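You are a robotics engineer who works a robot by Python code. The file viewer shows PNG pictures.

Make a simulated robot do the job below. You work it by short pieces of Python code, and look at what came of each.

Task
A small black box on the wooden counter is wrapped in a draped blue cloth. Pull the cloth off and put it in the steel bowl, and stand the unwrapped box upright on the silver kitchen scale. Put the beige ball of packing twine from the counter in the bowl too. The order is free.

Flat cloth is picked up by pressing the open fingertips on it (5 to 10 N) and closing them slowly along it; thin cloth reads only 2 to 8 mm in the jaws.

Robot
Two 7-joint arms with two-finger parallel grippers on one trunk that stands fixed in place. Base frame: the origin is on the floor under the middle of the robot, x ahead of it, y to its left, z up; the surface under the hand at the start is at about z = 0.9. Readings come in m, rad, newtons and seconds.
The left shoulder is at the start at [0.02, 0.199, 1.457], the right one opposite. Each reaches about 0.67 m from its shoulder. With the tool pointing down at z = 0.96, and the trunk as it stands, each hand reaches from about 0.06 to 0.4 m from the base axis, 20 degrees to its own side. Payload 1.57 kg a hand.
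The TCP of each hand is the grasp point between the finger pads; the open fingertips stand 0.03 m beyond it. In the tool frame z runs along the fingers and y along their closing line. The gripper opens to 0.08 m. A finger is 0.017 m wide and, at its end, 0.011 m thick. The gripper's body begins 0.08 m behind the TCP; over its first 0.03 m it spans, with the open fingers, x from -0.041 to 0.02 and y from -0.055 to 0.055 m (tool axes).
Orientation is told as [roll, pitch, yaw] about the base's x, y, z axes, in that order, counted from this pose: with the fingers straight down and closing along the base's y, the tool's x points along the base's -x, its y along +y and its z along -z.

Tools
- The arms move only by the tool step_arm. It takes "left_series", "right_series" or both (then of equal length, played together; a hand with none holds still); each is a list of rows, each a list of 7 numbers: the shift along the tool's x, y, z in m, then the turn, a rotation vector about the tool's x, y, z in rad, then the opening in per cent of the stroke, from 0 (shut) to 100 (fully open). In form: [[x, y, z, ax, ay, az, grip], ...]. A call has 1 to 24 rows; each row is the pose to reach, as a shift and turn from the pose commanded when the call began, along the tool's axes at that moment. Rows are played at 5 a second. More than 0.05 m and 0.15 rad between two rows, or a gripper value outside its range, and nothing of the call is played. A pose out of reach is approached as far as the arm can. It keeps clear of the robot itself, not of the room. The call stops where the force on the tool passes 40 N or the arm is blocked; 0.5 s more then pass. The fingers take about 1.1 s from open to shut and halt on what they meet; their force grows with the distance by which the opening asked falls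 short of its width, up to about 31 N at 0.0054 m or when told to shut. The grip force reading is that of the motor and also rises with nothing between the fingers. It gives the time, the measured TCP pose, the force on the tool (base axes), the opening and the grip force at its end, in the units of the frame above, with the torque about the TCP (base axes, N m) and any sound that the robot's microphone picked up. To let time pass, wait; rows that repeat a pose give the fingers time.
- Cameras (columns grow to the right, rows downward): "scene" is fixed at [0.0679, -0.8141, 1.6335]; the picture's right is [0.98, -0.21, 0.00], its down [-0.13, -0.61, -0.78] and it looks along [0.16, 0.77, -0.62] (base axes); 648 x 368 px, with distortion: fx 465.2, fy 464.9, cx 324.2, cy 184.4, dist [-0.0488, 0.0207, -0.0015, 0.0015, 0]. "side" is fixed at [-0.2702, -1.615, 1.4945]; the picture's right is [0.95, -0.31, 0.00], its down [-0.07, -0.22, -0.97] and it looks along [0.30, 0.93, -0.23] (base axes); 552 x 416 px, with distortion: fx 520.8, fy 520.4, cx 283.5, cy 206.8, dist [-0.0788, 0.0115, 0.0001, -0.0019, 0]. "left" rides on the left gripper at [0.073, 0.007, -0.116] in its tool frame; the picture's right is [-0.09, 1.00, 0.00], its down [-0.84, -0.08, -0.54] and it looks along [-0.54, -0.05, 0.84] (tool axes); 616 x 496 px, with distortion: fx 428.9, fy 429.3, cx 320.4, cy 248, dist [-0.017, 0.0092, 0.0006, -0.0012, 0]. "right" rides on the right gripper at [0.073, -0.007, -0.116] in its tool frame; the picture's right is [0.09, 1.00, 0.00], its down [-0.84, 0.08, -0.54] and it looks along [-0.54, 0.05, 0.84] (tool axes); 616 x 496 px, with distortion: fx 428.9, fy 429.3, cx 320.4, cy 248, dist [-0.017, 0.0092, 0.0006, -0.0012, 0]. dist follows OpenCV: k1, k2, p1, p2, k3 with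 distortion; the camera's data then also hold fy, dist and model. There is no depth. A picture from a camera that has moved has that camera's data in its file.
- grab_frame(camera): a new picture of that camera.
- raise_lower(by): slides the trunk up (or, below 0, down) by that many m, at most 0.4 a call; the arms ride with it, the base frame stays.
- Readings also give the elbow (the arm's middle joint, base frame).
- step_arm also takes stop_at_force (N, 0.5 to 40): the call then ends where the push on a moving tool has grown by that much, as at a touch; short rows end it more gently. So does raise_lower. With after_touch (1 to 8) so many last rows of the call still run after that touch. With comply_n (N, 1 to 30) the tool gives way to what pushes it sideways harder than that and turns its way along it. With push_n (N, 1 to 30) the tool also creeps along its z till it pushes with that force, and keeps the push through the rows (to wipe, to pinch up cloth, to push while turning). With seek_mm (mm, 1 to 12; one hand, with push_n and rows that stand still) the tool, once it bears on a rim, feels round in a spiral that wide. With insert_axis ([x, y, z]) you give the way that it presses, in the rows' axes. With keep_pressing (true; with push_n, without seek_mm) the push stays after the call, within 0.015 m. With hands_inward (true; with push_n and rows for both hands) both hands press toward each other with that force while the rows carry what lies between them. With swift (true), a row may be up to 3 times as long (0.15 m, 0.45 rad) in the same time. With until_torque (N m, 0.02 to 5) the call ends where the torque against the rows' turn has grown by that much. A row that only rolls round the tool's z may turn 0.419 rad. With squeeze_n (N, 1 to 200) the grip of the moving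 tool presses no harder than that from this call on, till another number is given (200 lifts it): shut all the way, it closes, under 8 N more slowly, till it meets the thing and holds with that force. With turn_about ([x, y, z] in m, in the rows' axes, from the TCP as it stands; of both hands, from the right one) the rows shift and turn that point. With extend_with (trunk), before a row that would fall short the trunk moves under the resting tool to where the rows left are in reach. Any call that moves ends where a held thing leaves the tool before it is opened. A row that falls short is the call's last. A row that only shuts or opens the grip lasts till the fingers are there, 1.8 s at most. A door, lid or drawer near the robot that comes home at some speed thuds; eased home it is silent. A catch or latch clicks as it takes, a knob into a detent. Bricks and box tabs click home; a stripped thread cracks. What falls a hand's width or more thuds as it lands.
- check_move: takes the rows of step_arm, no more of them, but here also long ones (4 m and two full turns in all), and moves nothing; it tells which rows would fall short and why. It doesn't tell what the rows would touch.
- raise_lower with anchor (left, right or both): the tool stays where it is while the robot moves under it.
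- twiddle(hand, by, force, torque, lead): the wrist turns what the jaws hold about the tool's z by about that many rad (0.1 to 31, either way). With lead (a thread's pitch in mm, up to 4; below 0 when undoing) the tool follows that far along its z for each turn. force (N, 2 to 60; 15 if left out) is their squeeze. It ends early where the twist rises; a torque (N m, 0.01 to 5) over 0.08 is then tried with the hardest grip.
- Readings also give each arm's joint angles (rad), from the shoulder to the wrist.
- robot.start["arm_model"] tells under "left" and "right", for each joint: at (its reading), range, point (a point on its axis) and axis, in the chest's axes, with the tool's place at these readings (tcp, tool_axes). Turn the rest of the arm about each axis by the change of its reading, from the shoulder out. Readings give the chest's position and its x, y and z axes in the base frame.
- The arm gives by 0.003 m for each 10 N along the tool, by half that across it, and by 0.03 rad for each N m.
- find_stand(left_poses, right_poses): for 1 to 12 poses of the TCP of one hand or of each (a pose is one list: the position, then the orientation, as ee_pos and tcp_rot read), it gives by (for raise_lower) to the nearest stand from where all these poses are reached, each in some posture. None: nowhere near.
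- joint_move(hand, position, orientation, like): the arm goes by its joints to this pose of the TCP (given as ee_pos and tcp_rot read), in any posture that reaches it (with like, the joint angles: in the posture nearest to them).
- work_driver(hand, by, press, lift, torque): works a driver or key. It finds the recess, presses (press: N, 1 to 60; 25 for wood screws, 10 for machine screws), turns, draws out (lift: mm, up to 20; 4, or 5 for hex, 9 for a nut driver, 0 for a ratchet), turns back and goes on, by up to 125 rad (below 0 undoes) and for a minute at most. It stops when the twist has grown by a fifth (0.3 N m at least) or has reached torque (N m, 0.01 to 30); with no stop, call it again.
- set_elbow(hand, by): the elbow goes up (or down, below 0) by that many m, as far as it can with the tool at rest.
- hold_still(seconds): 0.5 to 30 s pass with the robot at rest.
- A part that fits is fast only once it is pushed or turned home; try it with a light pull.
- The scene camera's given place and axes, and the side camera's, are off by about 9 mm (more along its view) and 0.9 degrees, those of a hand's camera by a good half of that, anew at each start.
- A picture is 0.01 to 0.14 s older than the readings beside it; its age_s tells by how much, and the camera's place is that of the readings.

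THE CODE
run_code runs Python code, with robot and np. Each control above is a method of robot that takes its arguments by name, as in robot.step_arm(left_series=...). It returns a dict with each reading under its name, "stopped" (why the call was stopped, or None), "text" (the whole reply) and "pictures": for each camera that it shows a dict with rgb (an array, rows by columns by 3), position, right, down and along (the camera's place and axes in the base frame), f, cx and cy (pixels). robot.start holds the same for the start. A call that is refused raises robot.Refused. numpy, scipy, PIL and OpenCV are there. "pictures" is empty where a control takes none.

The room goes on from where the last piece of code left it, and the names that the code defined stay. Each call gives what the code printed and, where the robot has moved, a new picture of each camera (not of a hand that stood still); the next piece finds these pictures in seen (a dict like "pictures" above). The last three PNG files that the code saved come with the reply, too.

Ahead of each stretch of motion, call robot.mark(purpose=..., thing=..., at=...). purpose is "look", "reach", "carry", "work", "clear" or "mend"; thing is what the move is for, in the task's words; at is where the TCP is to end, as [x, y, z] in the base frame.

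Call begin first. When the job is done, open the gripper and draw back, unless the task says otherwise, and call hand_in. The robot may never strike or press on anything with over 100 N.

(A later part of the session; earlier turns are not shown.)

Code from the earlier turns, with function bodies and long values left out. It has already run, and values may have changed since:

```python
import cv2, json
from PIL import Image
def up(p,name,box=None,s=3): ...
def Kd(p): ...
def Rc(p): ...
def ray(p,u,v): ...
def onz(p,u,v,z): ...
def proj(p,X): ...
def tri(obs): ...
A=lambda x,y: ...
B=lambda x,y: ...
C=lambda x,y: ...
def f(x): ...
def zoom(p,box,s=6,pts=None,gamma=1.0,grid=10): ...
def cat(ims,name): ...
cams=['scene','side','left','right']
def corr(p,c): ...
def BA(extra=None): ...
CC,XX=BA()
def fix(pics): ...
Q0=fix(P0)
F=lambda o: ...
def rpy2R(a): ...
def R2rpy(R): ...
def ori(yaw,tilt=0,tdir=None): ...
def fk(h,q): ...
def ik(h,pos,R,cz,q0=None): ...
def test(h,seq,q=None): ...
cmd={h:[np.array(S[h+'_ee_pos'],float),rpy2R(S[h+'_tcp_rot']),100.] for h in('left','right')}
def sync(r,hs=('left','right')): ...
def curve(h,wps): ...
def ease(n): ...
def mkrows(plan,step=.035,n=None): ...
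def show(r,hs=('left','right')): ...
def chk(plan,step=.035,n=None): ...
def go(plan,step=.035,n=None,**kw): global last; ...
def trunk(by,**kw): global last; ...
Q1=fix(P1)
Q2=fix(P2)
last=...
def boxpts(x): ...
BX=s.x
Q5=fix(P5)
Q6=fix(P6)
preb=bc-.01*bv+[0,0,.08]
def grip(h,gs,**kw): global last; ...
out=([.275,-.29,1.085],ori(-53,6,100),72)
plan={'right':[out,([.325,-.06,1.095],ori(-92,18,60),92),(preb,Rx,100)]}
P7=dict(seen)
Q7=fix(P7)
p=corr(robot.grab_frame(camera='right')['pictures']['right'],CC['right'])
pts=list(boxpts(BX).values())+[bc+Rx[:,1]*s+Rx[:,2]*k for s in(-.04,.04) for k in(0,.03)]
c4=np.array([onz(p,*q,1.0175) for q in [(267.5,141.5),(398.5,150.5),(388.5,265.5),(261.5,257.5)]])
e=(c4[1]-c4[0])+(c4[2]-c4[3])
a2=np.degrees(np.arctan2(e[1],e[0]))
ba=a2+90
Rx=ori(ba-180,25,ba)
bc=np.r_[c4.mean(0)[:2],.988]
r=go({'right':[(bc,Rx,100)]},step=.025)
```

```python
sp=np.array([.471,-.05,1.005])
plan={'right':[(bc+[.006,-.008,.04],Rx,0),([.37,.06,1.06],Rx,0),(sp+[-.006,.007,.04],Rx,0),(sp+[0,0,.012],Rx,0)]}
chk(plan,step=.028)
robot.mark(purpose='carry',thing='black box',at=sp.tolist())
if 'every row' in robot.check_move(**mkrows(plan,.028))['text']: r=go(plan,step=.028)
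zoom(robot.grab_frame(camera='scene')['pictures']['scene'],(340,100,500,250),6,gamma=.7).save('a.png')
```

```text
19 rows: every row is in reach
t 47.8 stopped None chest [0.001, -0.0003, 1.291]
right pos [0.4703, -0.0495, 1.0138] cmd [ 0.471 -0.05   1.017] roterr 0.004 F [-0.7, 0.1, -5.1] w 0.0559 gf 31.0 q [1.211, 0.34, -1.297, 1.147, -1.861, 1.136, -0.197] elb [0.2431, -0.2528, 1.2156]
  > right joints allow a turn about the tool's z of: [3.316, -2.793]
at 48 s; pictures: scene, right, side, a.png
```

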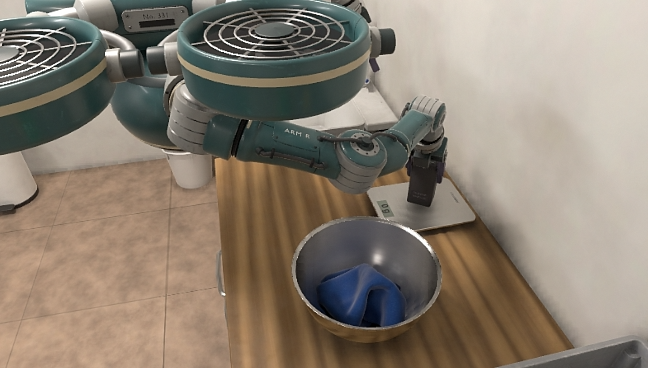

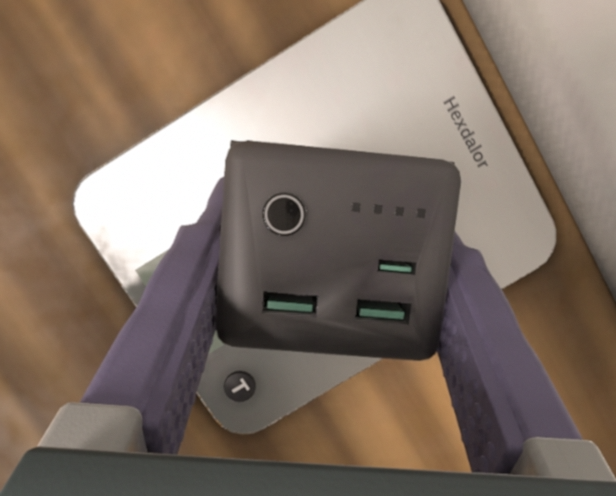

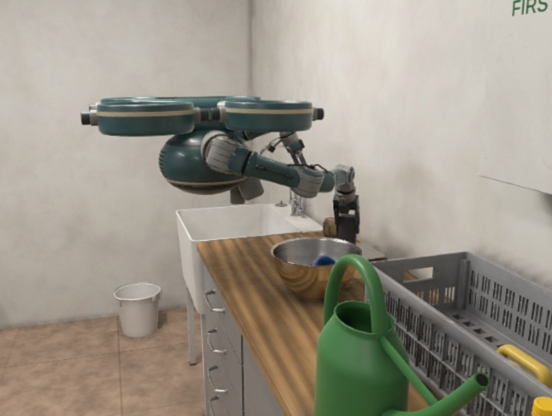

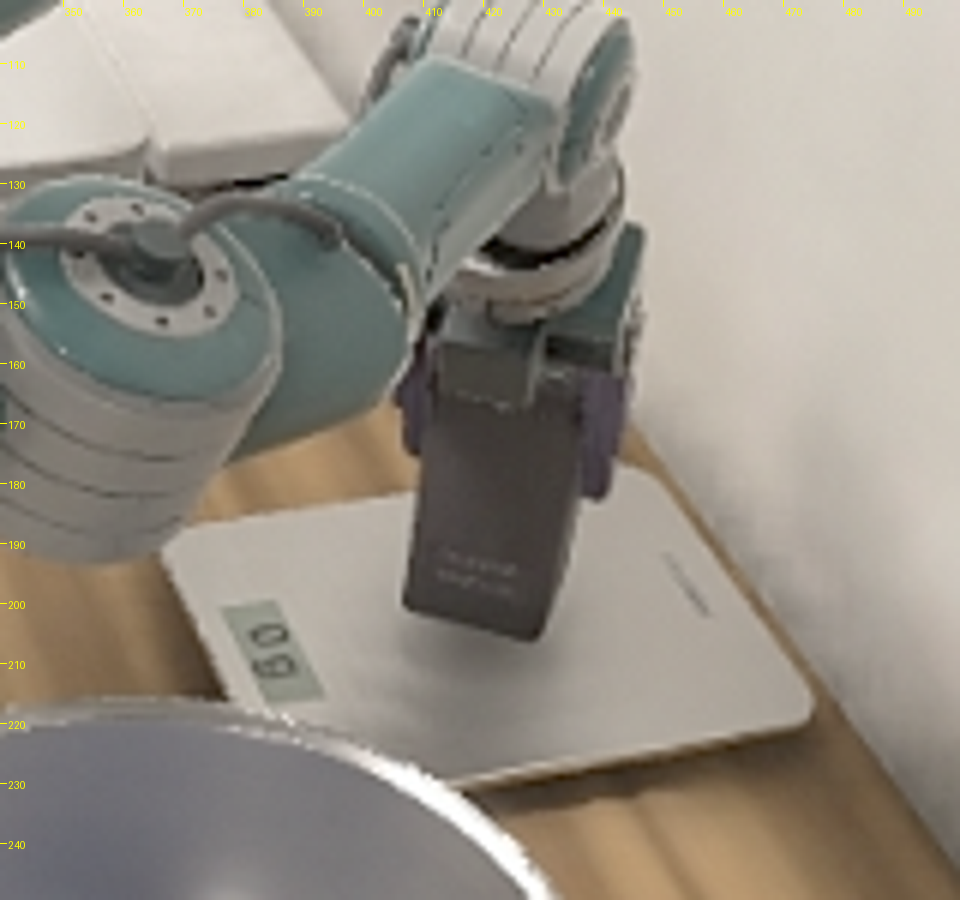

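```python
r=go({'right':[(sp+[0,0,-.004],Rx,0)]},n=9,stop_at_force=4)
zoom(robot.grab_frame(camera='scene')['pictures']['scene'],(340,100,500,250),6,gamma=.7).save('a.png')
```

```text
t 49.9 stopped stopped in row 8 (right hand): the force on the tool changed by as much as was asked; the commanded pose now lies on the row's line, as far along as the tool got chest [0.001, -0.0003, 1.291]
right pos [0.4706, -0.0494, 1.0047] cmd [ 0.471 -0.05   1.001] roterr 0.004 F [-0.4, -0.5, -5.1] w 0.0559 gf 31.0 q [1.192, 0.332, -1.302, 1.124, -1.868, 1.112, -0.211] elb [0.2407, -0.2559, 1.2135]
  > right joints allow a turn about the tool's z of: [3.316, -2.793]
  > stopped in row 8 (right hand): the force on the tool changed by as much as was asked; the commanded pose now lies on the row's line, as far along as the tool got
synced right
at 50 s; pictures: scene, right, side, a.png
```

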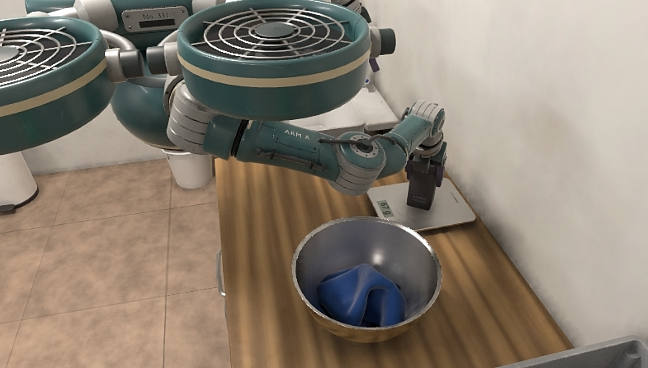

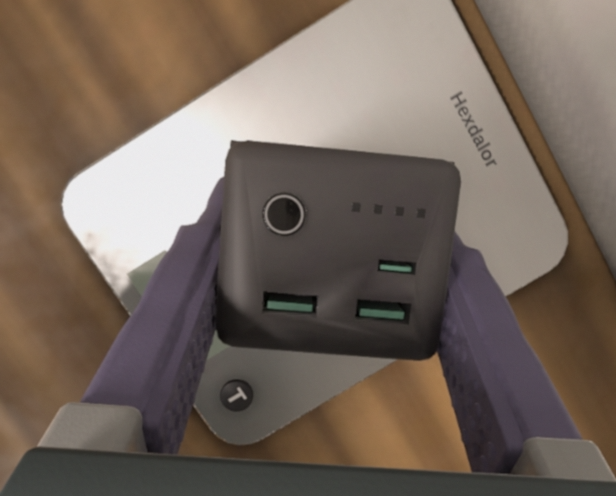

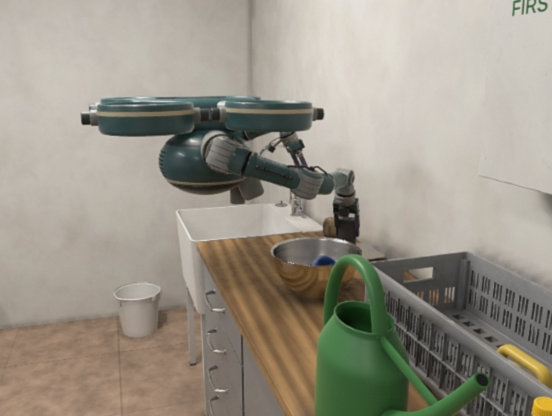

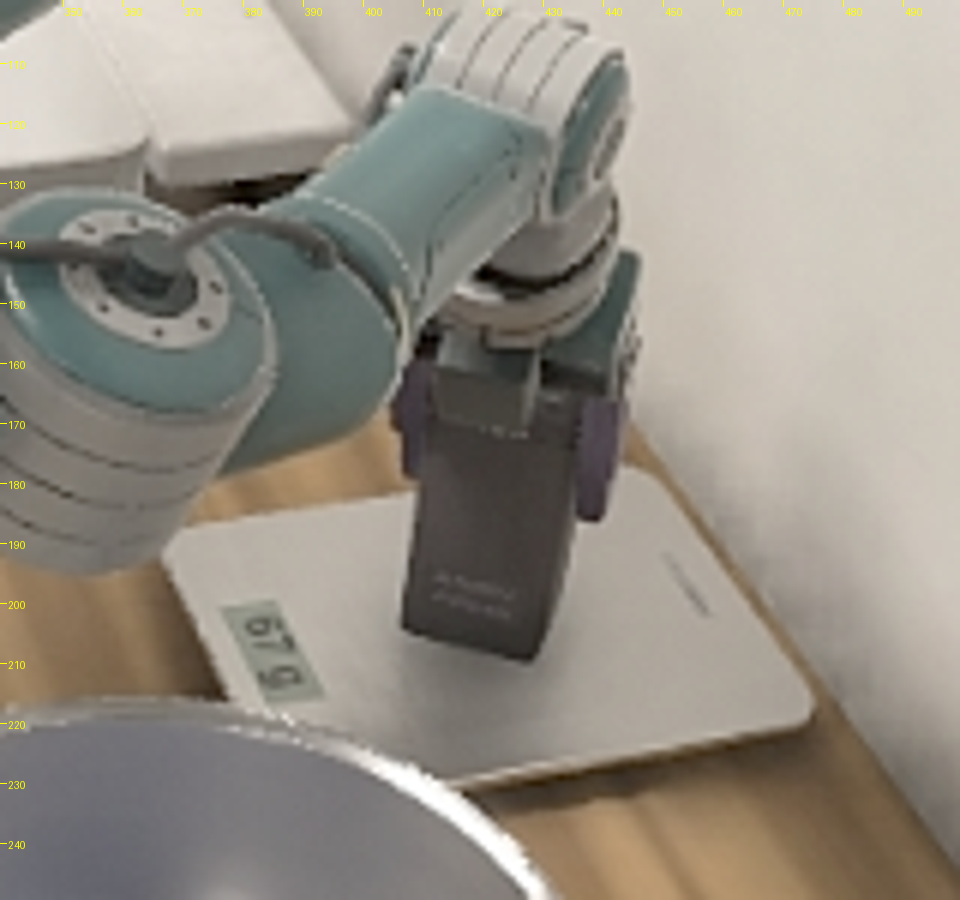

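```python
def hole(p,u,v):
    g=p['rgb'].astype(float).mean(2);w=g[v-16:v+17,u-16:u+17];mk=(cv2.GaussianBlur(w,(0,0),1.2)<75).astype(np.uint8)
    n,lab,st,cen=cv2.connectedComponentsWithStats(mk);i=lab[16,16];return cen[i]+[u-16,v-16]
obs=[(Q['left'],*hole(Q['left'],u,v)) for Q,u,v in[(Q0,349,198),(Q1,356,250),(Q2,212,77),(Q5,204,119),(Q6,194,180),(Q7,205,116)]]
print([o[1:] for o in obs]);print(tri(obs));print(tri(obs+[(Q0['scene'],405,127.7),(Q0['right'],592.3,212.6)]))
for o in obs:print(onz(*o,.972))
box=lambda a,b,c:np.array([[x,y,z] for x in np.linspace(*a,4) for y in np.linspace(*b,5) for z in np.linspace(*c,3)])
body=np.vstack([box((-.041,.02),(-.055,.055),(-.11,-.08)),box((.05,.098),(-.02,.034),(-.15,-.10)),box((-.0085,.0085),(-.055,.055),(-.08,.03)),
  [[.038*np.cos(t),.038*np.sin(t),z] for t in np.linspace(0,6.28,16) for z in(-.11,-.13,-.15,-.18,-.21)]])
prof=np.array([[.055,.905],[.08,.92],[.1,.945],[.113,.975],[.121,1.],[.123,1.022],[.13,1.022]]);prof=np.vstack([np.linspace(prof[i],prof[i+1],8) for i in range(6)])
def clr(p,R):
    W=body@R.T+p;rz=np.c_[np.linalg.norm(W[:,:2]-[.2566,-.2987],axis=1),W[:,2]]
    return np.linalg.norm(rz[:,None]-prof[None],axis=2).min()
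for yaw in(0,45,65):
  for t in(38,45,52):
    for z in(1.0,1.015):
        R=ori(yaw,t,-85);p=np.array([.243,-.12,0])+.21*R[:,2];p[2]=z
        q,e,el,w=ik('left',p,R,1.291,[1.15,-.36,-1.38,1.2,1.15,-.95,1.46+np.radians(yaw)])
        print(yaw,t,p,'ball',p+.012*R[:,2],'clr',round(clr(p,R),3),'err',e,q.round(2),el.round(2))
zoom(Q6['left'],(120,55,280,215),6).save('a.png')
```

```text
[(np.float64(348.84375), np.float64(198.0625)), (np.float64(355.56692913385825), np.float64(249.91338582677164)), (np.float64(211.66666666666666), np.float64(77.50555555555556)), (np.float64(204.04294478527606), np.float64(119.20245398773005)), (np.float64(193.8427672955975), np.float64(179.83018867924528)), (np.float64(204.49079754601226), np.float64(116.42944785276073))]
(array([0.5236, 0.1994, 0.9688]), [0.0019, 0.0007, 0.0016, 0.0004, 0.0003, 0.0014])
(array([0.5219, 0.1998, 0.9704]), [0.0017, 0.0008, 0.002, 0.0005, 0.0001, 0.0017, 0.0014, 0.0007])
[0.5201 0.1984 0.972 ]
[0.5207 0.199  0.972 ]
[0.5233 0.2002 0.972 ]
[0.5206 0.201  0.972 ]
[0.5201 0.2007 0.972 ]
[0.5222 0.2015 0.972 ]
0 38 [ 0.2543 -0.2488  1.    ] ball [ 0.2549 -0.2562  0.9905] clr 0.007 err 0.0 [ 1.03 -0.32 -1.54  1.2   1.   -0.91  1.52] [0.21 0.1  1.18]
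0 38 [ 0.2543 -0.2488  1.015 ] ball [ 0.2549 -0.2562  1.0055] clr 0.012 err 0.0 [ 1.07 -0.31 -1.52  1.24  1.01 -0.94  1.54] [0.21 0.1  1.19]
0 45 [ 0.2559 -0.2679  1.    ] ball [ 0.2567 -0.2764  0.9915] clr 0.003 err 0.0 [ 0.97 -0.33 -1.53  1.15  0.97 -0.76  1.46] [0.2  0.1  1.17]
0 45 [ 0.2559 -0.2679  1.015 ] ball [ 0.2567 -0.2764  1.0065] clr 0.01 err 0.0 [ 1.   -0.32 -1.51  1.19  0.97 -0.8   1.5 ] [0.2  0.1  1.17]
0 52 [ 0.2574 -0.2849  1.    ] ball [ 0.2582 -0.2943  0.9926] clr 0.0 err 0.0 [ 0.91 -0.34 -1.52  1.08  0.97 -0.61  1.38] [0.19 0.09 1.16]
0 52 [ 0.2574 -0.2849  1.015 ] ball [ 0.2582 -0.2943  1.0076] clr 0.005 err 0.0 [ 0.93 -0.33 -1.5   1.13  0.96 -0.65  1.42] [0.2  0.1  1.16]
45 38 [ 0.2543 -0.2488  1.    ] ball [ 0.2549 -0.2562  0.9905] clr 0.011 err 0.0 [ 1.03 -0.32 -1.54  1.2   1.   -0.91  2.3 ] [0.21 0.1  1.18]
45 38 [ 0.2543 -0.2488  1.015 ] ball [ 0.2549 -0.2562  1.0055] clr 0.015 err 0.0 [ 1.07 -0.31 -1.52  1.24  1.01 -0.94  2.33] [0.21 0.1  1.19]
45 45 [ 0.2559 -0.2679  1.    ] ball [ 0.2567 -0.2764  0.9915] clr 0.001 err 0.0 [ 0.97 -0.33 -1.53  1.15  0.97 -0.76  2.25] [0.2  0.1  1.17]
45 45 [ 0.2559 -0.2679  1.015 ] ball [ 0.2567 -0.2764  1.0065] clr 0.006 err 0.0 [ 1.   -0.32 -1.51  1.19  0.97 -0.8   2.28] [0.2  0.1  1.17]
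45 52 [ 0.2574 -0.2849  1.    ] ball [ 0.2582 -0.2943  0.9926] clr 0.001 err 0.0 [ 0.91 -0.34 -1.52  1.08  0.97 -0.61  2.16] [0.19 0.09 1.16]
45 52 [ 0.2574 -0.2849  1.015 ] ball [ 0.2582 -0.2943  1.0076] clr 0.003 err 0.0 [ 0.93 -0.33 -1.5   1.13  0.96 -0.65  2.21] [0.2  0.1  1.16]
65 38 [ 0.2543 -0.2488  1.    ] ball [ 0.2549 -0.2562  0.9905] clr 0.013 err 0.0 [ 1.03 -0.32 -1.54  1.2   1.   -0.91  2.65] [0.21 0.1  1.18]
65 38 [ 0.2543 -0.2488  1.015 ] ball [ 0.2549 -0.2562  1.0055] clr 0.021 err 0.0 [ 1.07 -0.31 -1.52  1.24  1.01 -0.94  2.68] [0.21 0.1  1.19]
65 45 [ 0.2559 -0.2679  1.    ] ball [ 0.2567 -0.2764  0.9915] clr 0.001 err 0.0 [ 0.97 -0.33 -1.53  1.15  0.97 -0.76  2.6 ] [0.2  0.1  1.17]
65 45 [ 0.2559 -0.2679  1.015 ] ball [ 0.2567 -0.2764  1.0065] clr 0.007 err 0.0 [ 1.   -0.32 -1.51  1.19  0.97 -0.8   2.63] [0.2  0.1  1.17]
65 52 [ 0.2574 -0.2849  1.    ] ball [ 0.2582 -0.2943  0.9926] clr 0.001 err 0.0 [ 0.91 -0.34 -1.52  1.08  0.97 -0.61  2.51] [0.19 0.09 1.16]
65 52 [ 0.2574 -0.2849  1.015 ] ball [ 0.2582 -0.2943  1.0076] clr 0.002 err 0.0 [ 0.93 -0.33 -1.5   1.13  0.96 -0.65  2.56] [0.2  0.1  1.16]
at 50 s; pictures: a.png
```

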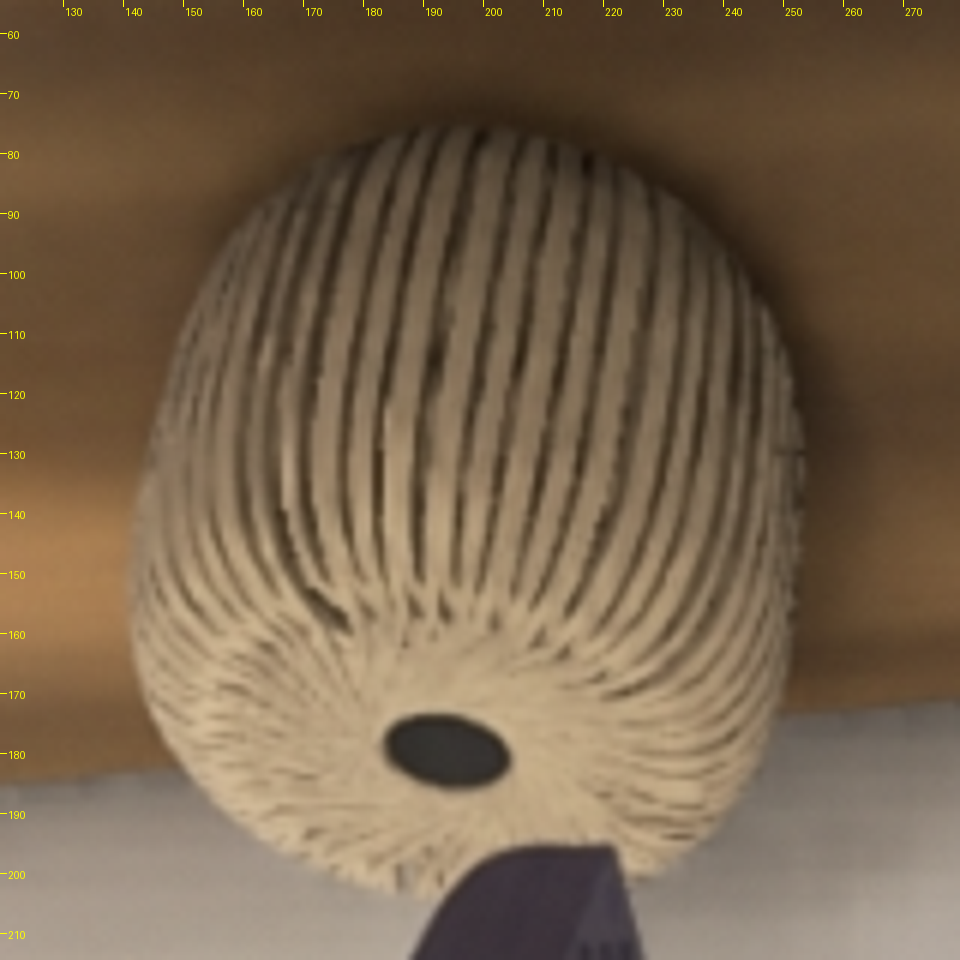

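```python
park=np.array([.385,-.41,1.12]);Rp=ori(-110,10,30)
p0=cmd['right'][0].copy()
plan={'right':[(p0-.05*Rx[:,2],Rx,100),(p0-.095*Rx[:,2],Rx,100),([.41,-.22,1.12],ori(-118,18,45),100),(park,Rp,100)]}
cmd['right'][2]=100
t=robot.check_move(**mkrows(plan))['text'];print(t)
if 'every row' in t:
    robot.mark(purpose='clear',thing='black box',at=park.tolist())
    grip('right',[100])
    r=go(plan)
zoom(robot.grab_frame(camera='scene')['pictures']['scene'],(340,100,500,250),6,gamma=.7).save('a.png')
```

```text
every row is in reach
t 51.2 stopped None chest [0.0013, -0.0003, 1.291]
right pos [0.4728, -0.049, 1.004] cmd [ 0.4706 -0.0494  1.0047] roterr 0.0 F [0.2, 0.3, 0.2] w 0.0802 gf 0.0 q [1.192, 0.33, -1.302, 1.119, -1.866, 1.112, -0.216] elb [0.2376, -0.2493, 1.2124]
  > right joints allow a turn about the tool's z of: [3.316, -2.793]
t 55.3 stopped None chest [0.0013, -0.0003, 1.291]
right pos [0.3857, -0.4112, 1.1181] cmd [ 0.385 -0.41   1.12 ] roterr 0.009 F [-0.1, -0.2, -1.0] w 0.0802 gf 0.0 q [1.381, 1.162, -1.134, 1.218, -1.642, 1.635, -1.189] elb [0.1365, -0.4073, 1.28]
  > right joints allow a turn about the tool's z of: [4.189, -1.745]
at 55 s; pictures: scene, right, side, a.png
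```

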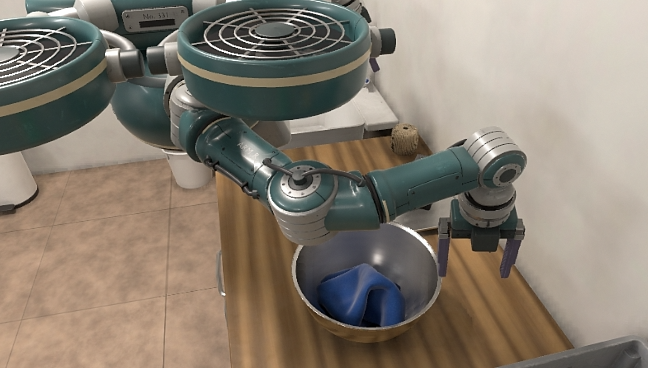

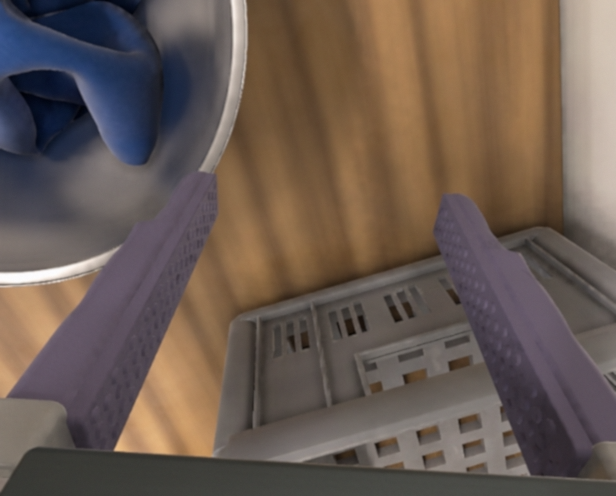

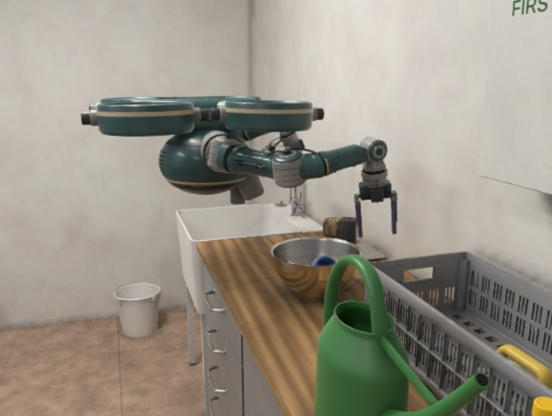

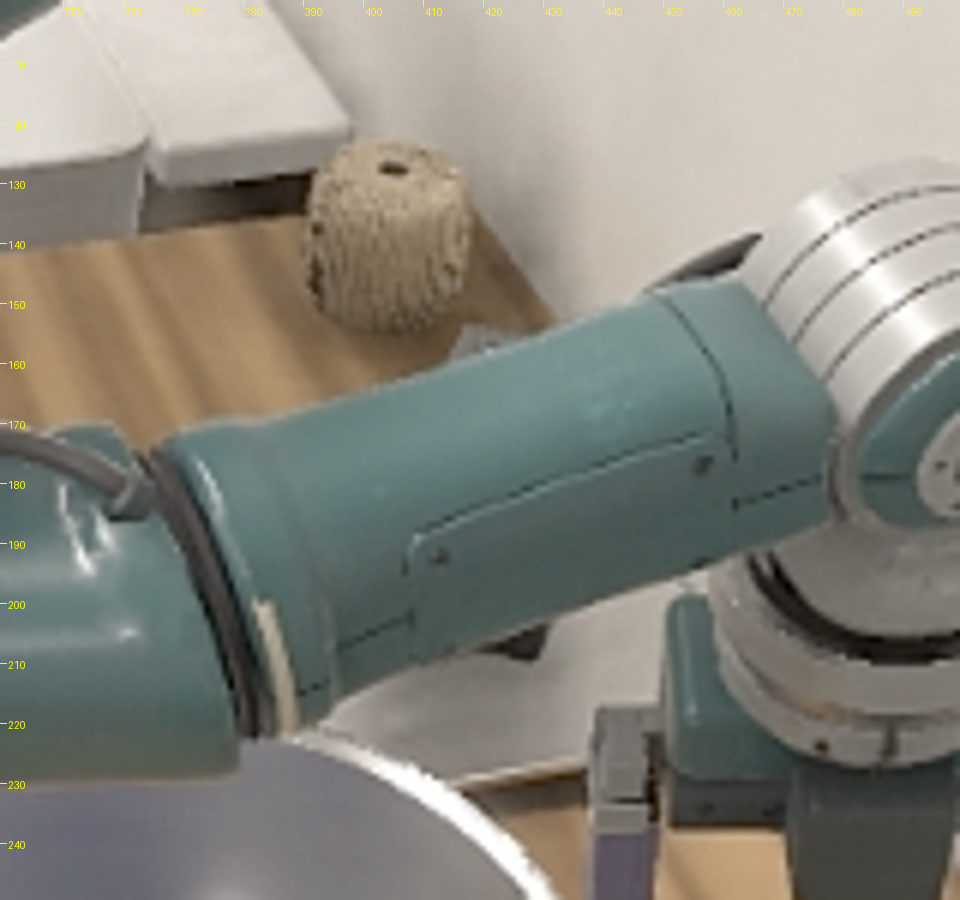

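```python
P8=dict(seen)
sync(last,['left'])
Rt=ori(0,28);tc=np.array([.5215,.2,.936]);Gt=tc-.008*Rt[:,2]
plan={'left':[(Gt-.12*Rt[:,2]+[0,.012,0],Rt,100),(Gt-.062*Rt[:,2],Rt,100)]}
chk({'left':plan['left']+[(Gt,Rt,100)]})
robot.mark(purpose='reach',thing='ball of packing twine',at=Gt.tolist())
r=go(plan,step=.03)
pl=corr(robot.grab_frame(camera='left')['pictures']['left'],CC['left'])
pts=[tc+[.0365*np.cos(t),.0365*np.sin(t),0] for t in np.linspace(0,6.283,25)]+[tc+[0,0,.035]]
zoom(pl,(170,60,490,340),4,pts,grid=20).save('a.png')
```

```text
11 rows: every row is in reach
t 57.7 stopped None chest [0.0013, -0.0003, 1.291]
left pos [0.4878, 0.1979, 0.9981] cmd [0.4886 0.2    0.9978] roterr 0.007 F [-1.2, 0.7, 0.1] w 0.0797 gf 0.1 q [1.072, 0.637, -1.222, 1.393, 0.85, -1.168, 0.768] elb [0.2059, 0.3197, 1.2023]
  > left joints allow a turn about the tool's z of: [4.014, -3.316]
at 58 s; pictures: scene, left, side, a.png
```

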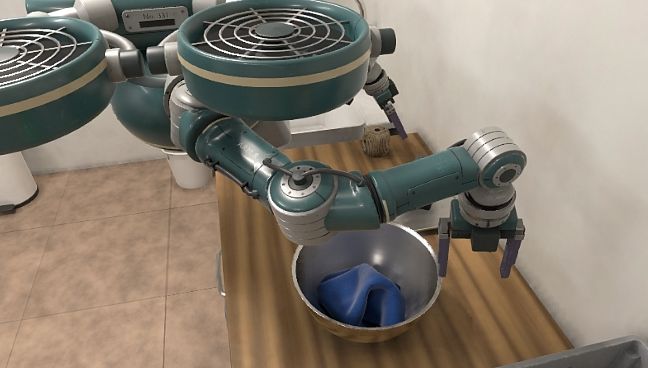

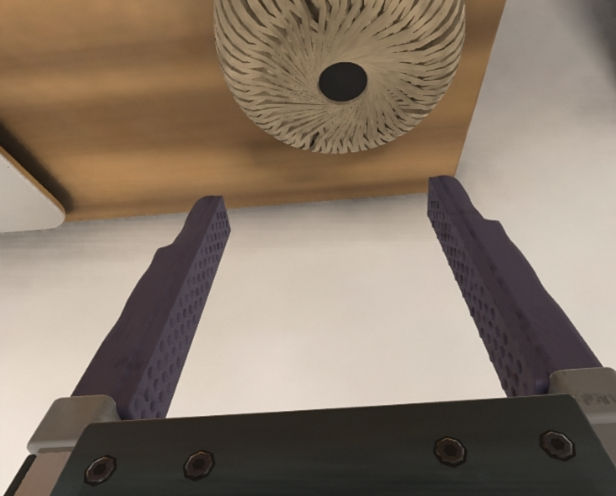

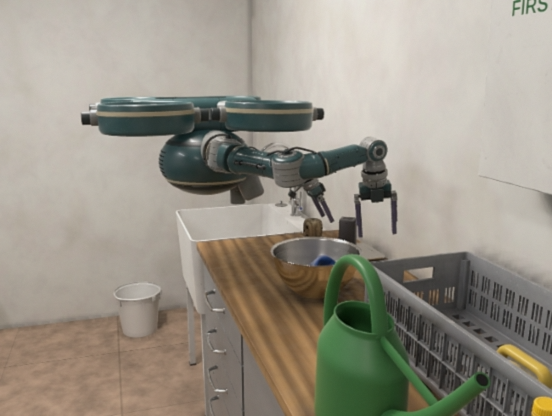

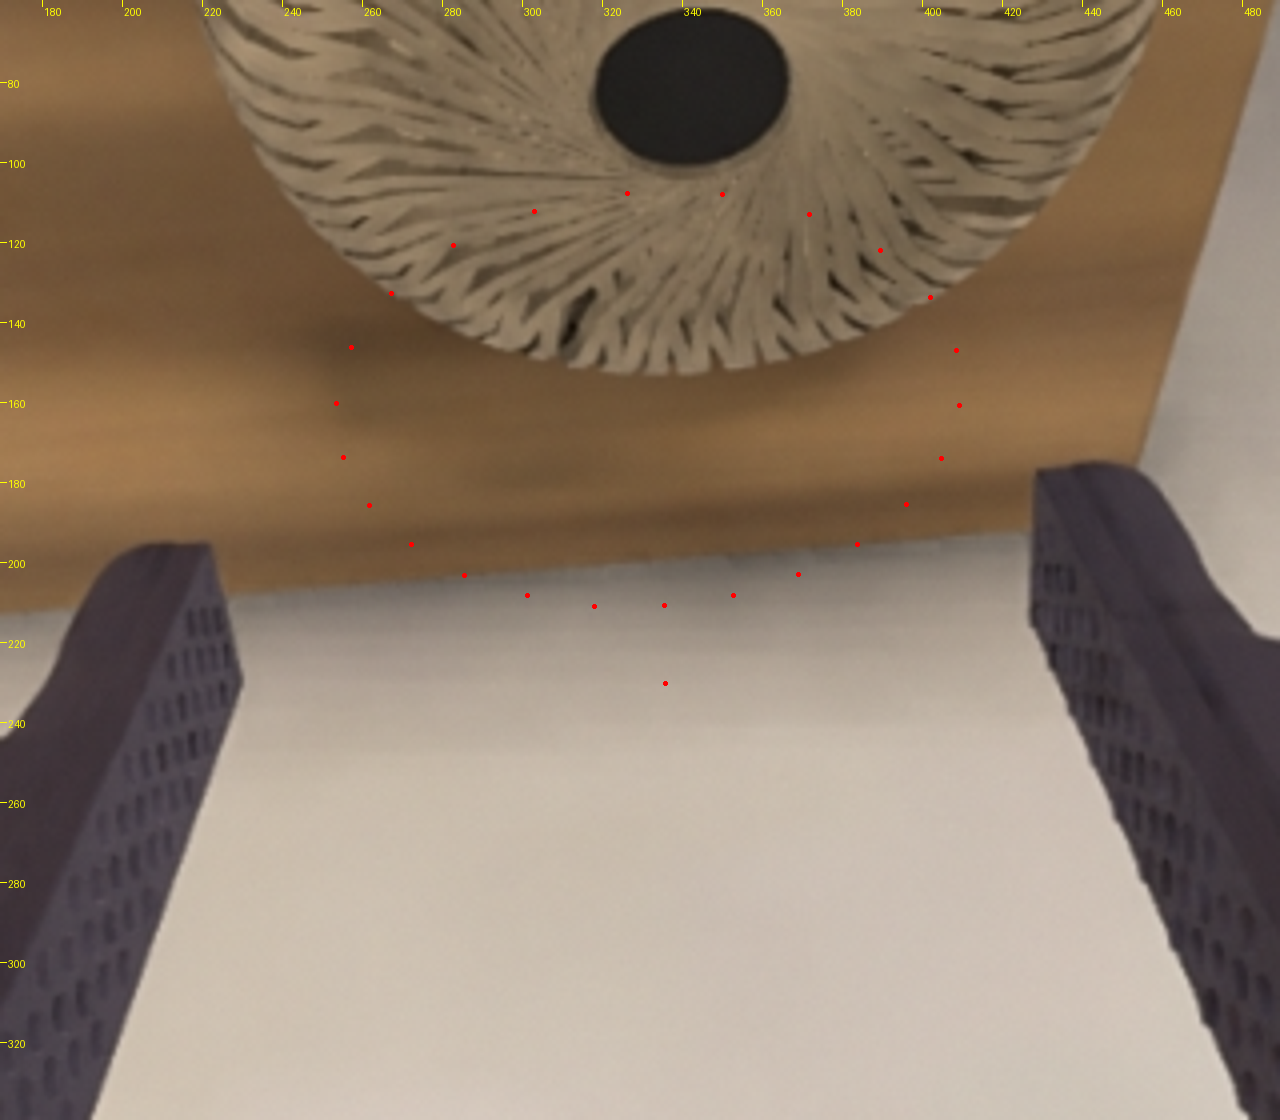

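```python
print(last['text'])
P9={k:robot.grab_frame(camera=k)['pictures'][k] for k in cams};Q9=fix(P9)
def hole2(p,u,v,w=40,th=60):
    g=p['rgb'].astype(float).mean(2)[v-w:v+w+1,u-w:u+w+1];mk=(cv2.GaussianBlur(g,(0,0),1.0)<th).astype(np.uint8)
    n,lab,st,cen=cv2.connectedComponentsWithStats(mk);return cen[lab[w,w]]+[u-w,v-w]
h1=hole2(pl,342,81);h2=hole2(Q9['left'],342,81);print(h1,h2,onz(Q9['left'],*h2,.971),proj(Q9['scene'],onz(Q9['left'],*h2,.971)))
T=onz(Q9['left'],*h2,.971)
pts=[T]+[T+[.0365*np.cos(t),.0365*np.sin(t),-dz] for t in np.linspace(0,6.283,25) for dz in(.02,)]
cat([zoom(Q9['scene'],(340,60,430,170),7,pts),zoom(Q9['side'],(280,160,380,270),7,pts)],'a.png')
zoom(Q9['left'],(170,0,490,240),4,pts,grid=20).save('b.png')
d=np.abs(P9['scene']['rgb'].astype(int)-P8['scene']['rgb']).clip(0,85)*3;Image.fromarray(d.astype(np.uint8)).resize((1296,736)).save('c.png')
print(Q9['left']['position'])
```

```text
t: 57.7
left_ee_pos: [0.4878, 0.1979, 0.9981]
left_tcp_rot: [-0.005, -0.483, 0.004]
left_contact_force: [-1.2, 0.7, 0.1]
left_torque: [-0.01, 0.02, -0.01]
left_grip_width: 0.0797
left_grasp_force: 0.1
left_joint angles: [1.072, 0.637, -1.222, 1.393, 0.85, -1.168, 0.768]
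left_elbow: [0.2059, 0.3197, 1.2023]
right_ee_pos: [0.3858, -0.4112, 1.118]
right_tcp_rot: [0.11, 0.14, -1.912]
right_contact_force: [-0.5, 0.3, -0.9]
right_torque: [-0.01, 0.0, -0.03]
right_grip_width: 0.0802
right_grasp_force: 0.1
right_joint angles: [1.381, 1.164, -1.134, 1.22, -1.642, 1.634, -1.185]
right_elbow: [0.1365, -0.4073, 1.28]
left joints allow a turn about the tool's z of: [4.014, -3.316]
trunk travel left (down, up): [-0.667, 0.573]
chest position: [0.0013, -0.0003, 1.291]
chest axes: [[1.0, 0.0, 0.0], [0.0, 1.0, 0.0], [0.0, 0.0, 1.0]]
[342.4882  81.5652] [342.4788  81.5657] [0.4442 0.2057 0.971 ] [[377.6215 129.5625]]
[0.3638 0.2022 1.0686]
at 58 s; pictures: a.png, b.png, c.png
```

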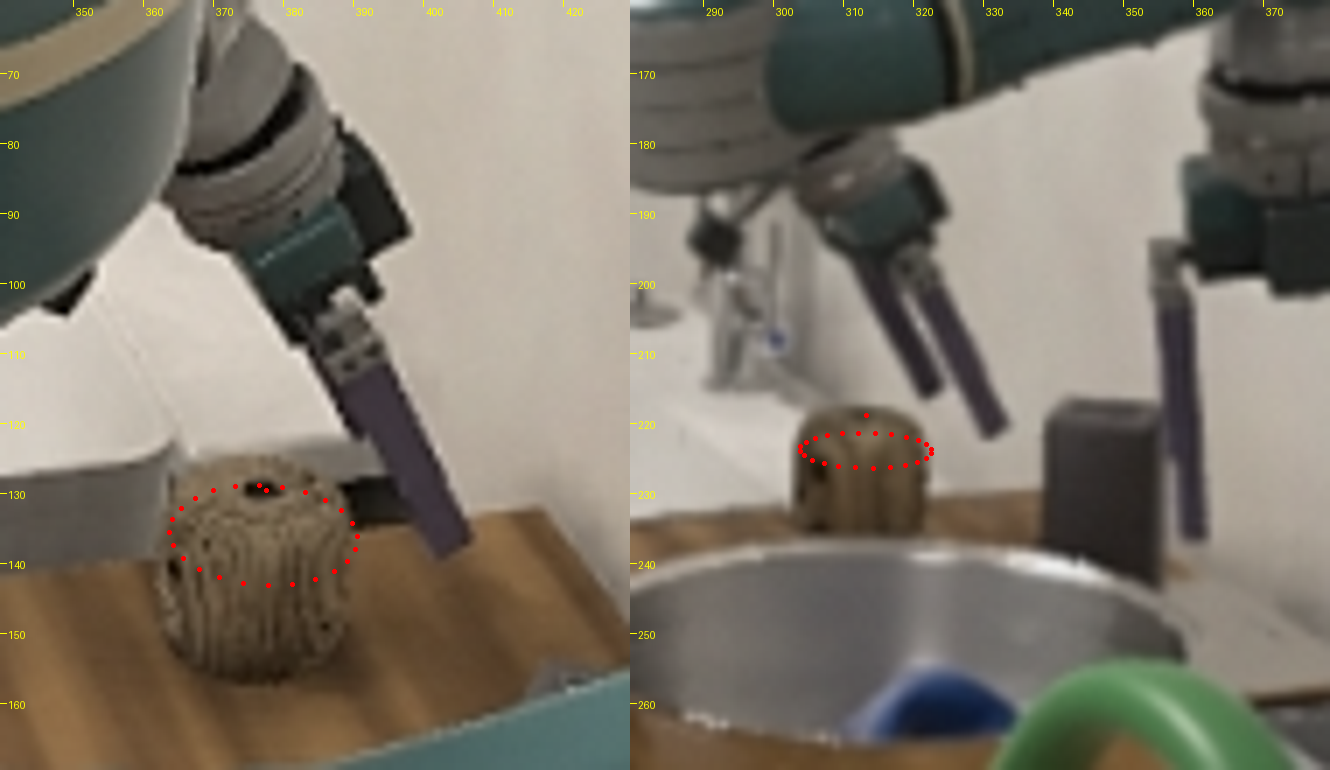

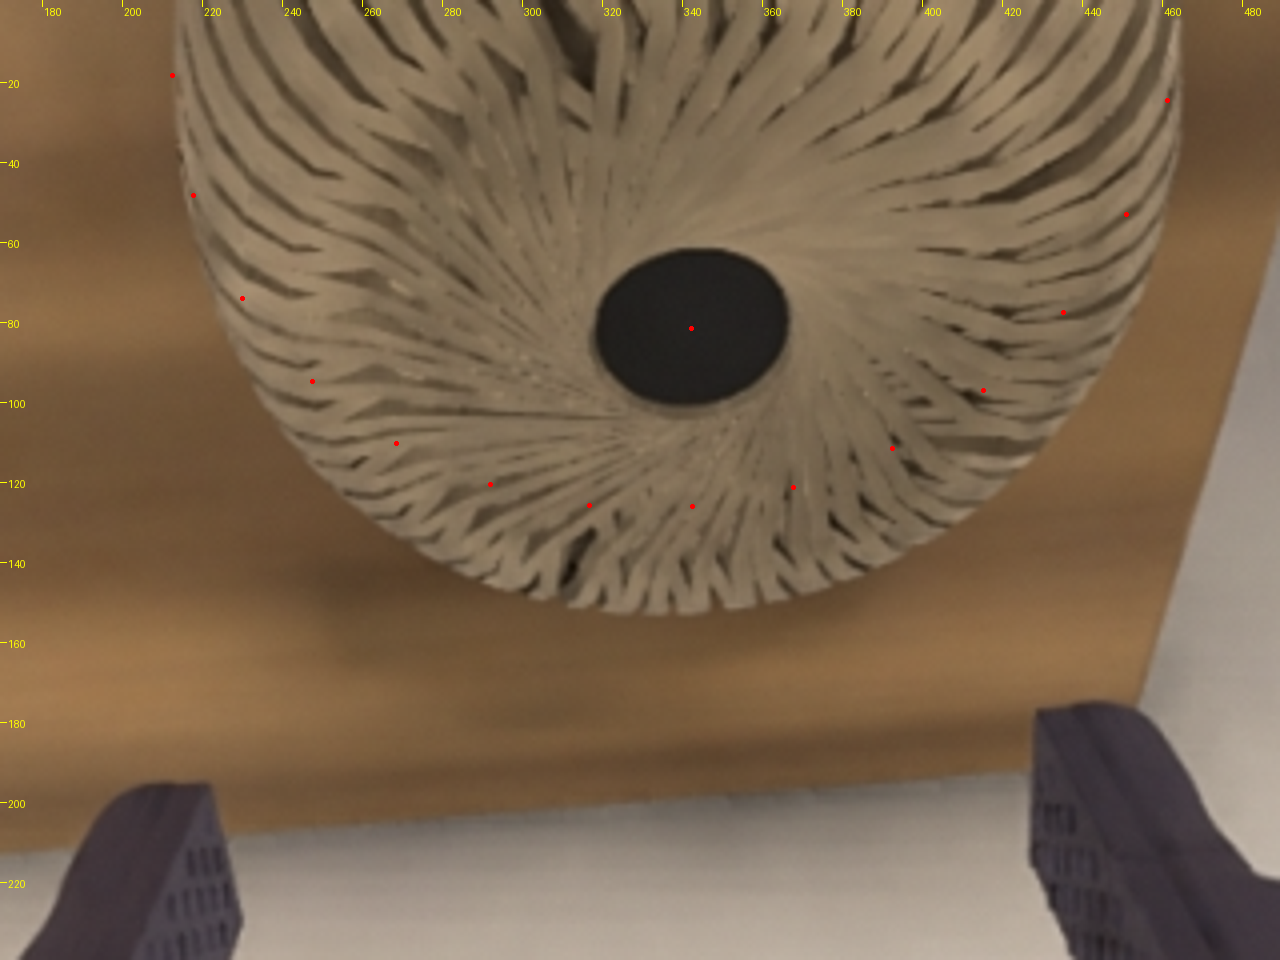

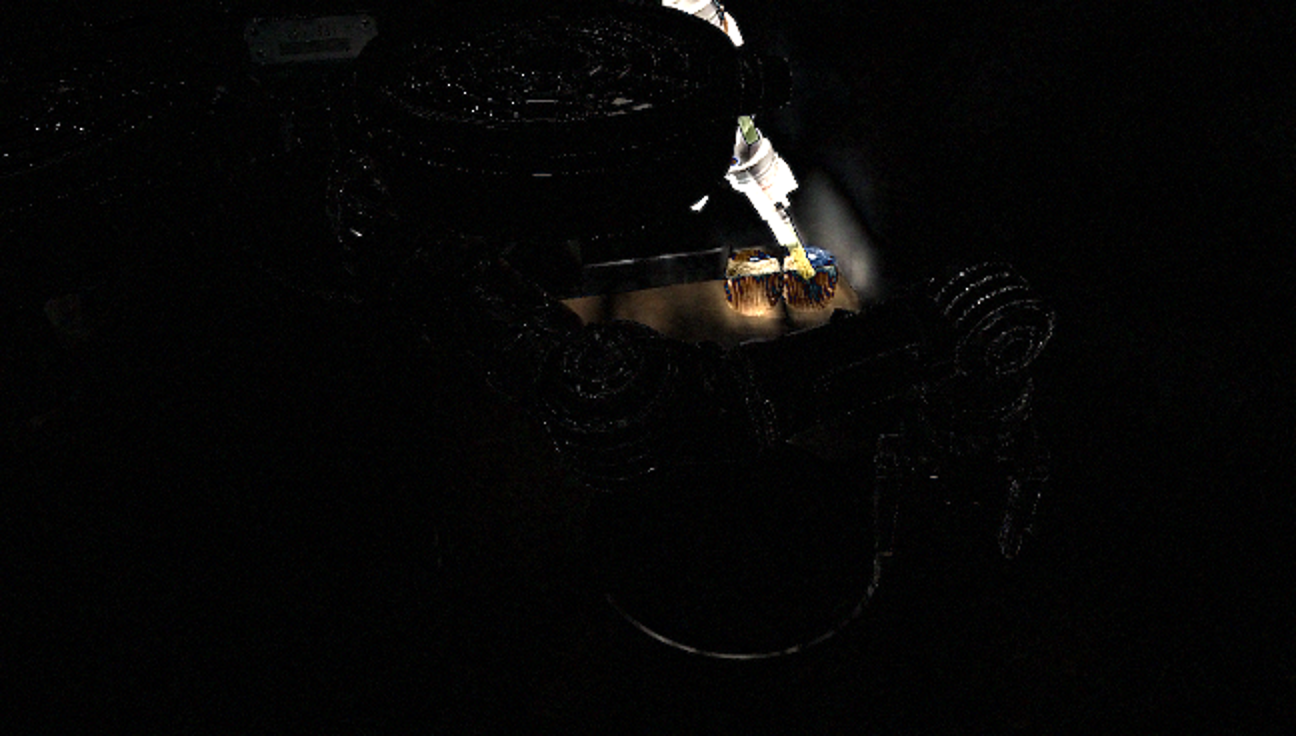

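```python
cmd['left'][0]=np.array(last['left_ee_pos'],float)
tc=np.array([.443,.206,.936]);Gt=tc-.008*Rt[:,2]
robot.mark(purpose='reach',thing='ball of packing twine',at=Gt.tolist())
r=go({'left':[([.462,.205,1.001],Rt,100),([.424,.206,.996],Rt,100)]},step=.022)
pl=corr(robot.grab_frame(camera='left')['pictures']['left'],CC['left'])
pts=[tc+[.0365*np.cos(t),.0365*np.sin(t),.012] for t in np.linspace(0,6.283,25)]+[tc+[0,0,.035]]
zoom(pl,(170,80,490,360),4,pts,grid=20).save('a.png')
```

```text
t 58.9 stopped None chest [0.0013, -0.0003, 1.2909]
left pos [0.4244, 0.2085, 0.9957] cmd [0.424 0.206 0.996] roterr 0.005 F [0.5, 0.3, 0.1] w 0.0797 gf 0.1 q [0.988, 0.862, -1.257, 1.806, 0.782, -1.223, 0.979] elb [0.1678, 0.3663, 1.203]
  > left joints allow a turn about the tool's z of: [4.363, -3.316]
at 59 s; pictures: scene, left, side, a.png
```

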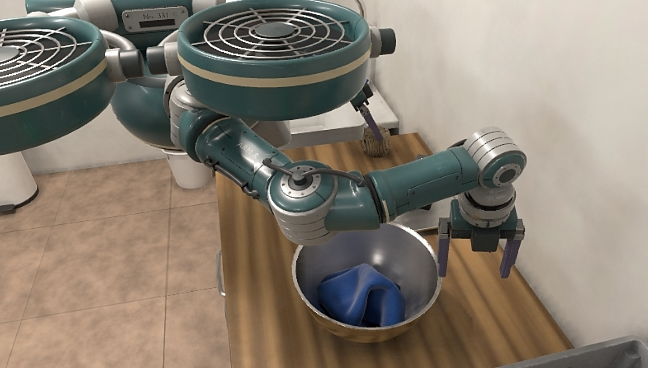

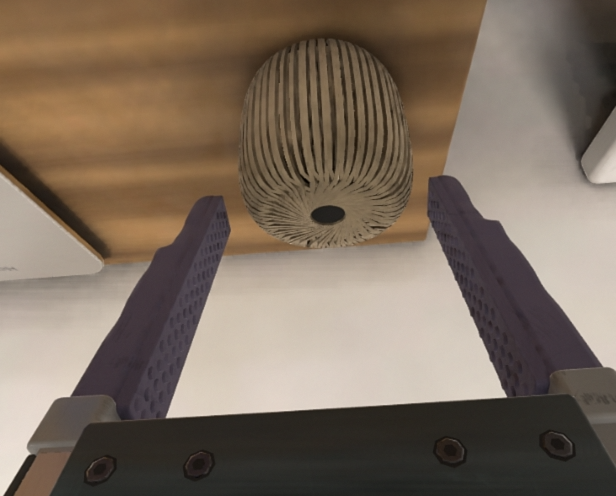

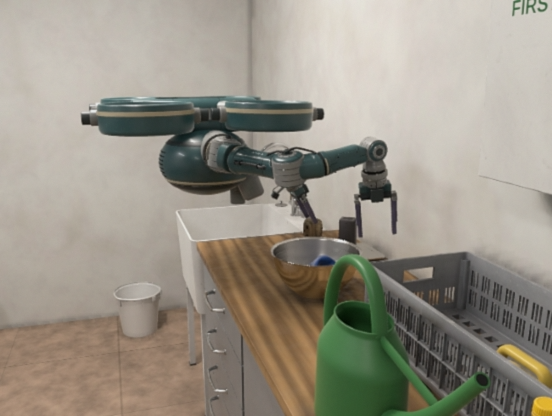

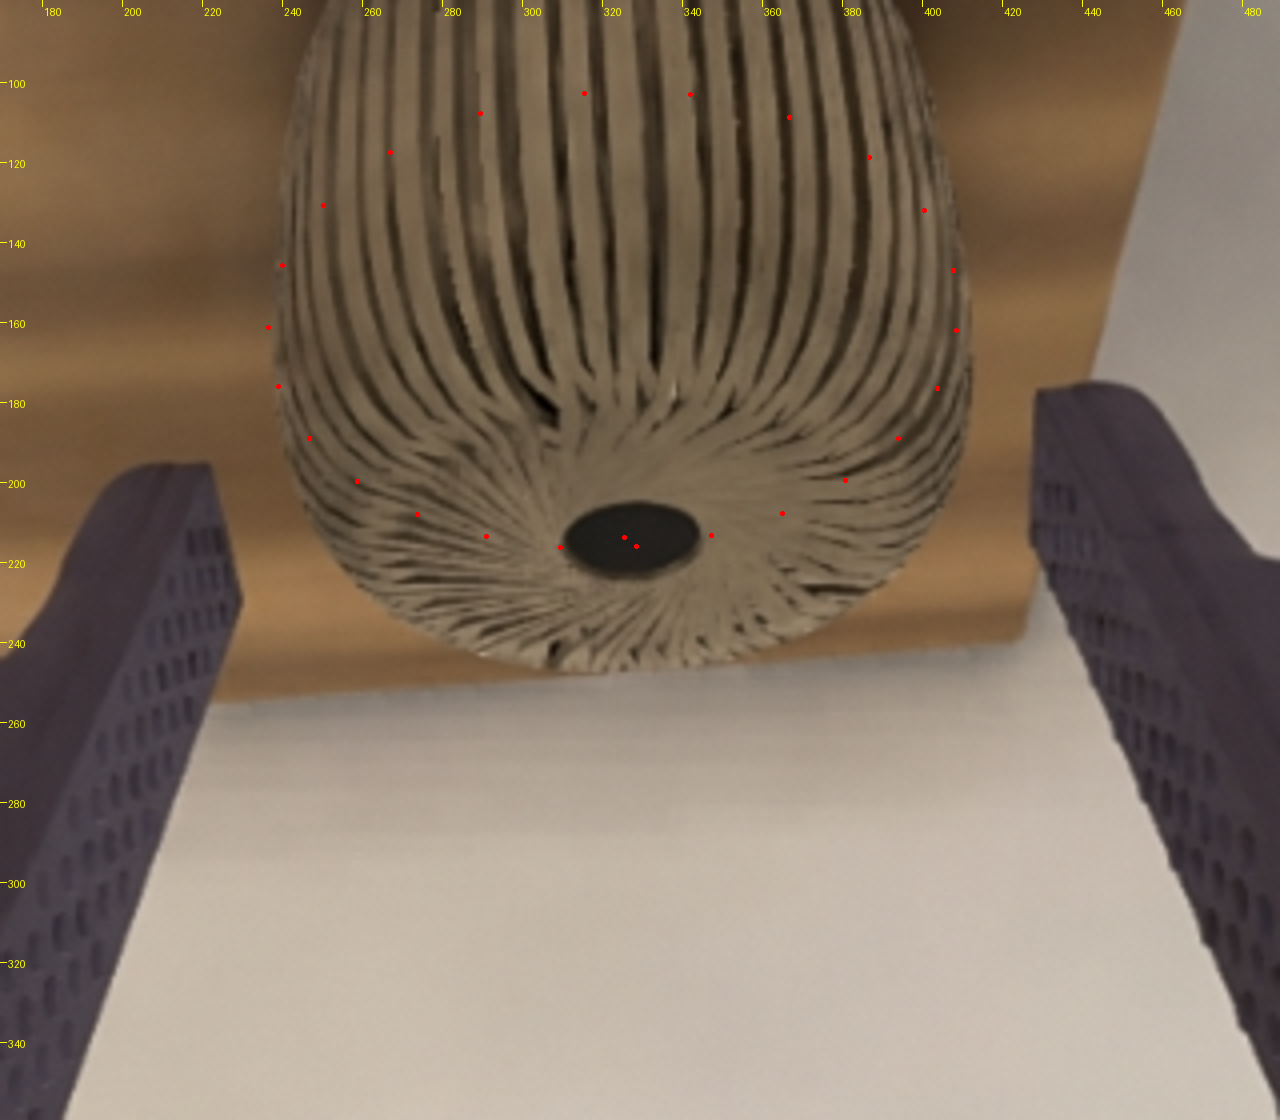

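```python
cmd['left'][0]=np.array(last['left_ee_pos'],float)
tc=np.array([.443,.2072,.936]);Gt=tc-.008*Rt[:,2]
r=go({'left':[(Gt,Rt,100)]},step=.015,stop_at_force=8)
if not r['stopped']: grip('left',[0],squeeze_n=20)
```

```text
t 61.5 stopped None chest [0.0013, -0.0003, 1.2909]
left pos [0.4396, 0.2071, 0.9436] cmd [0.4392 0.2072 0.9431] roterr 0.006 F [-0.4, 0.7, -0.2] w 0.0797 gf 0.1 q [0.909, 0.761, -1.286, 1.583, 0.712, -1.07, 0.932] elb [0.1755, 0.3465, 1.1802]
  > left joints allow a turn about the tool's z of: [4.538, -3.316]
t 62.8 stopped None chest [0.0013, -0.0003, 1.2909]
left pos [0.4396, 0.2069, 0.9436] cmd [0.4392 0.2072 0.9431] roterr 0.006 F [0.4, 0.8, -0.3] w 0.0719 gf 18.1 q [0.909, 0.757, -1.288, 1.585, 0.702, -1.077, 0.937] elb [0.1761, 0.3452, 1.1821]
  > left joints allow a turn about the tool's z of: [4.538, -3.316]
at 63 s; pictures: scene, left, side
```

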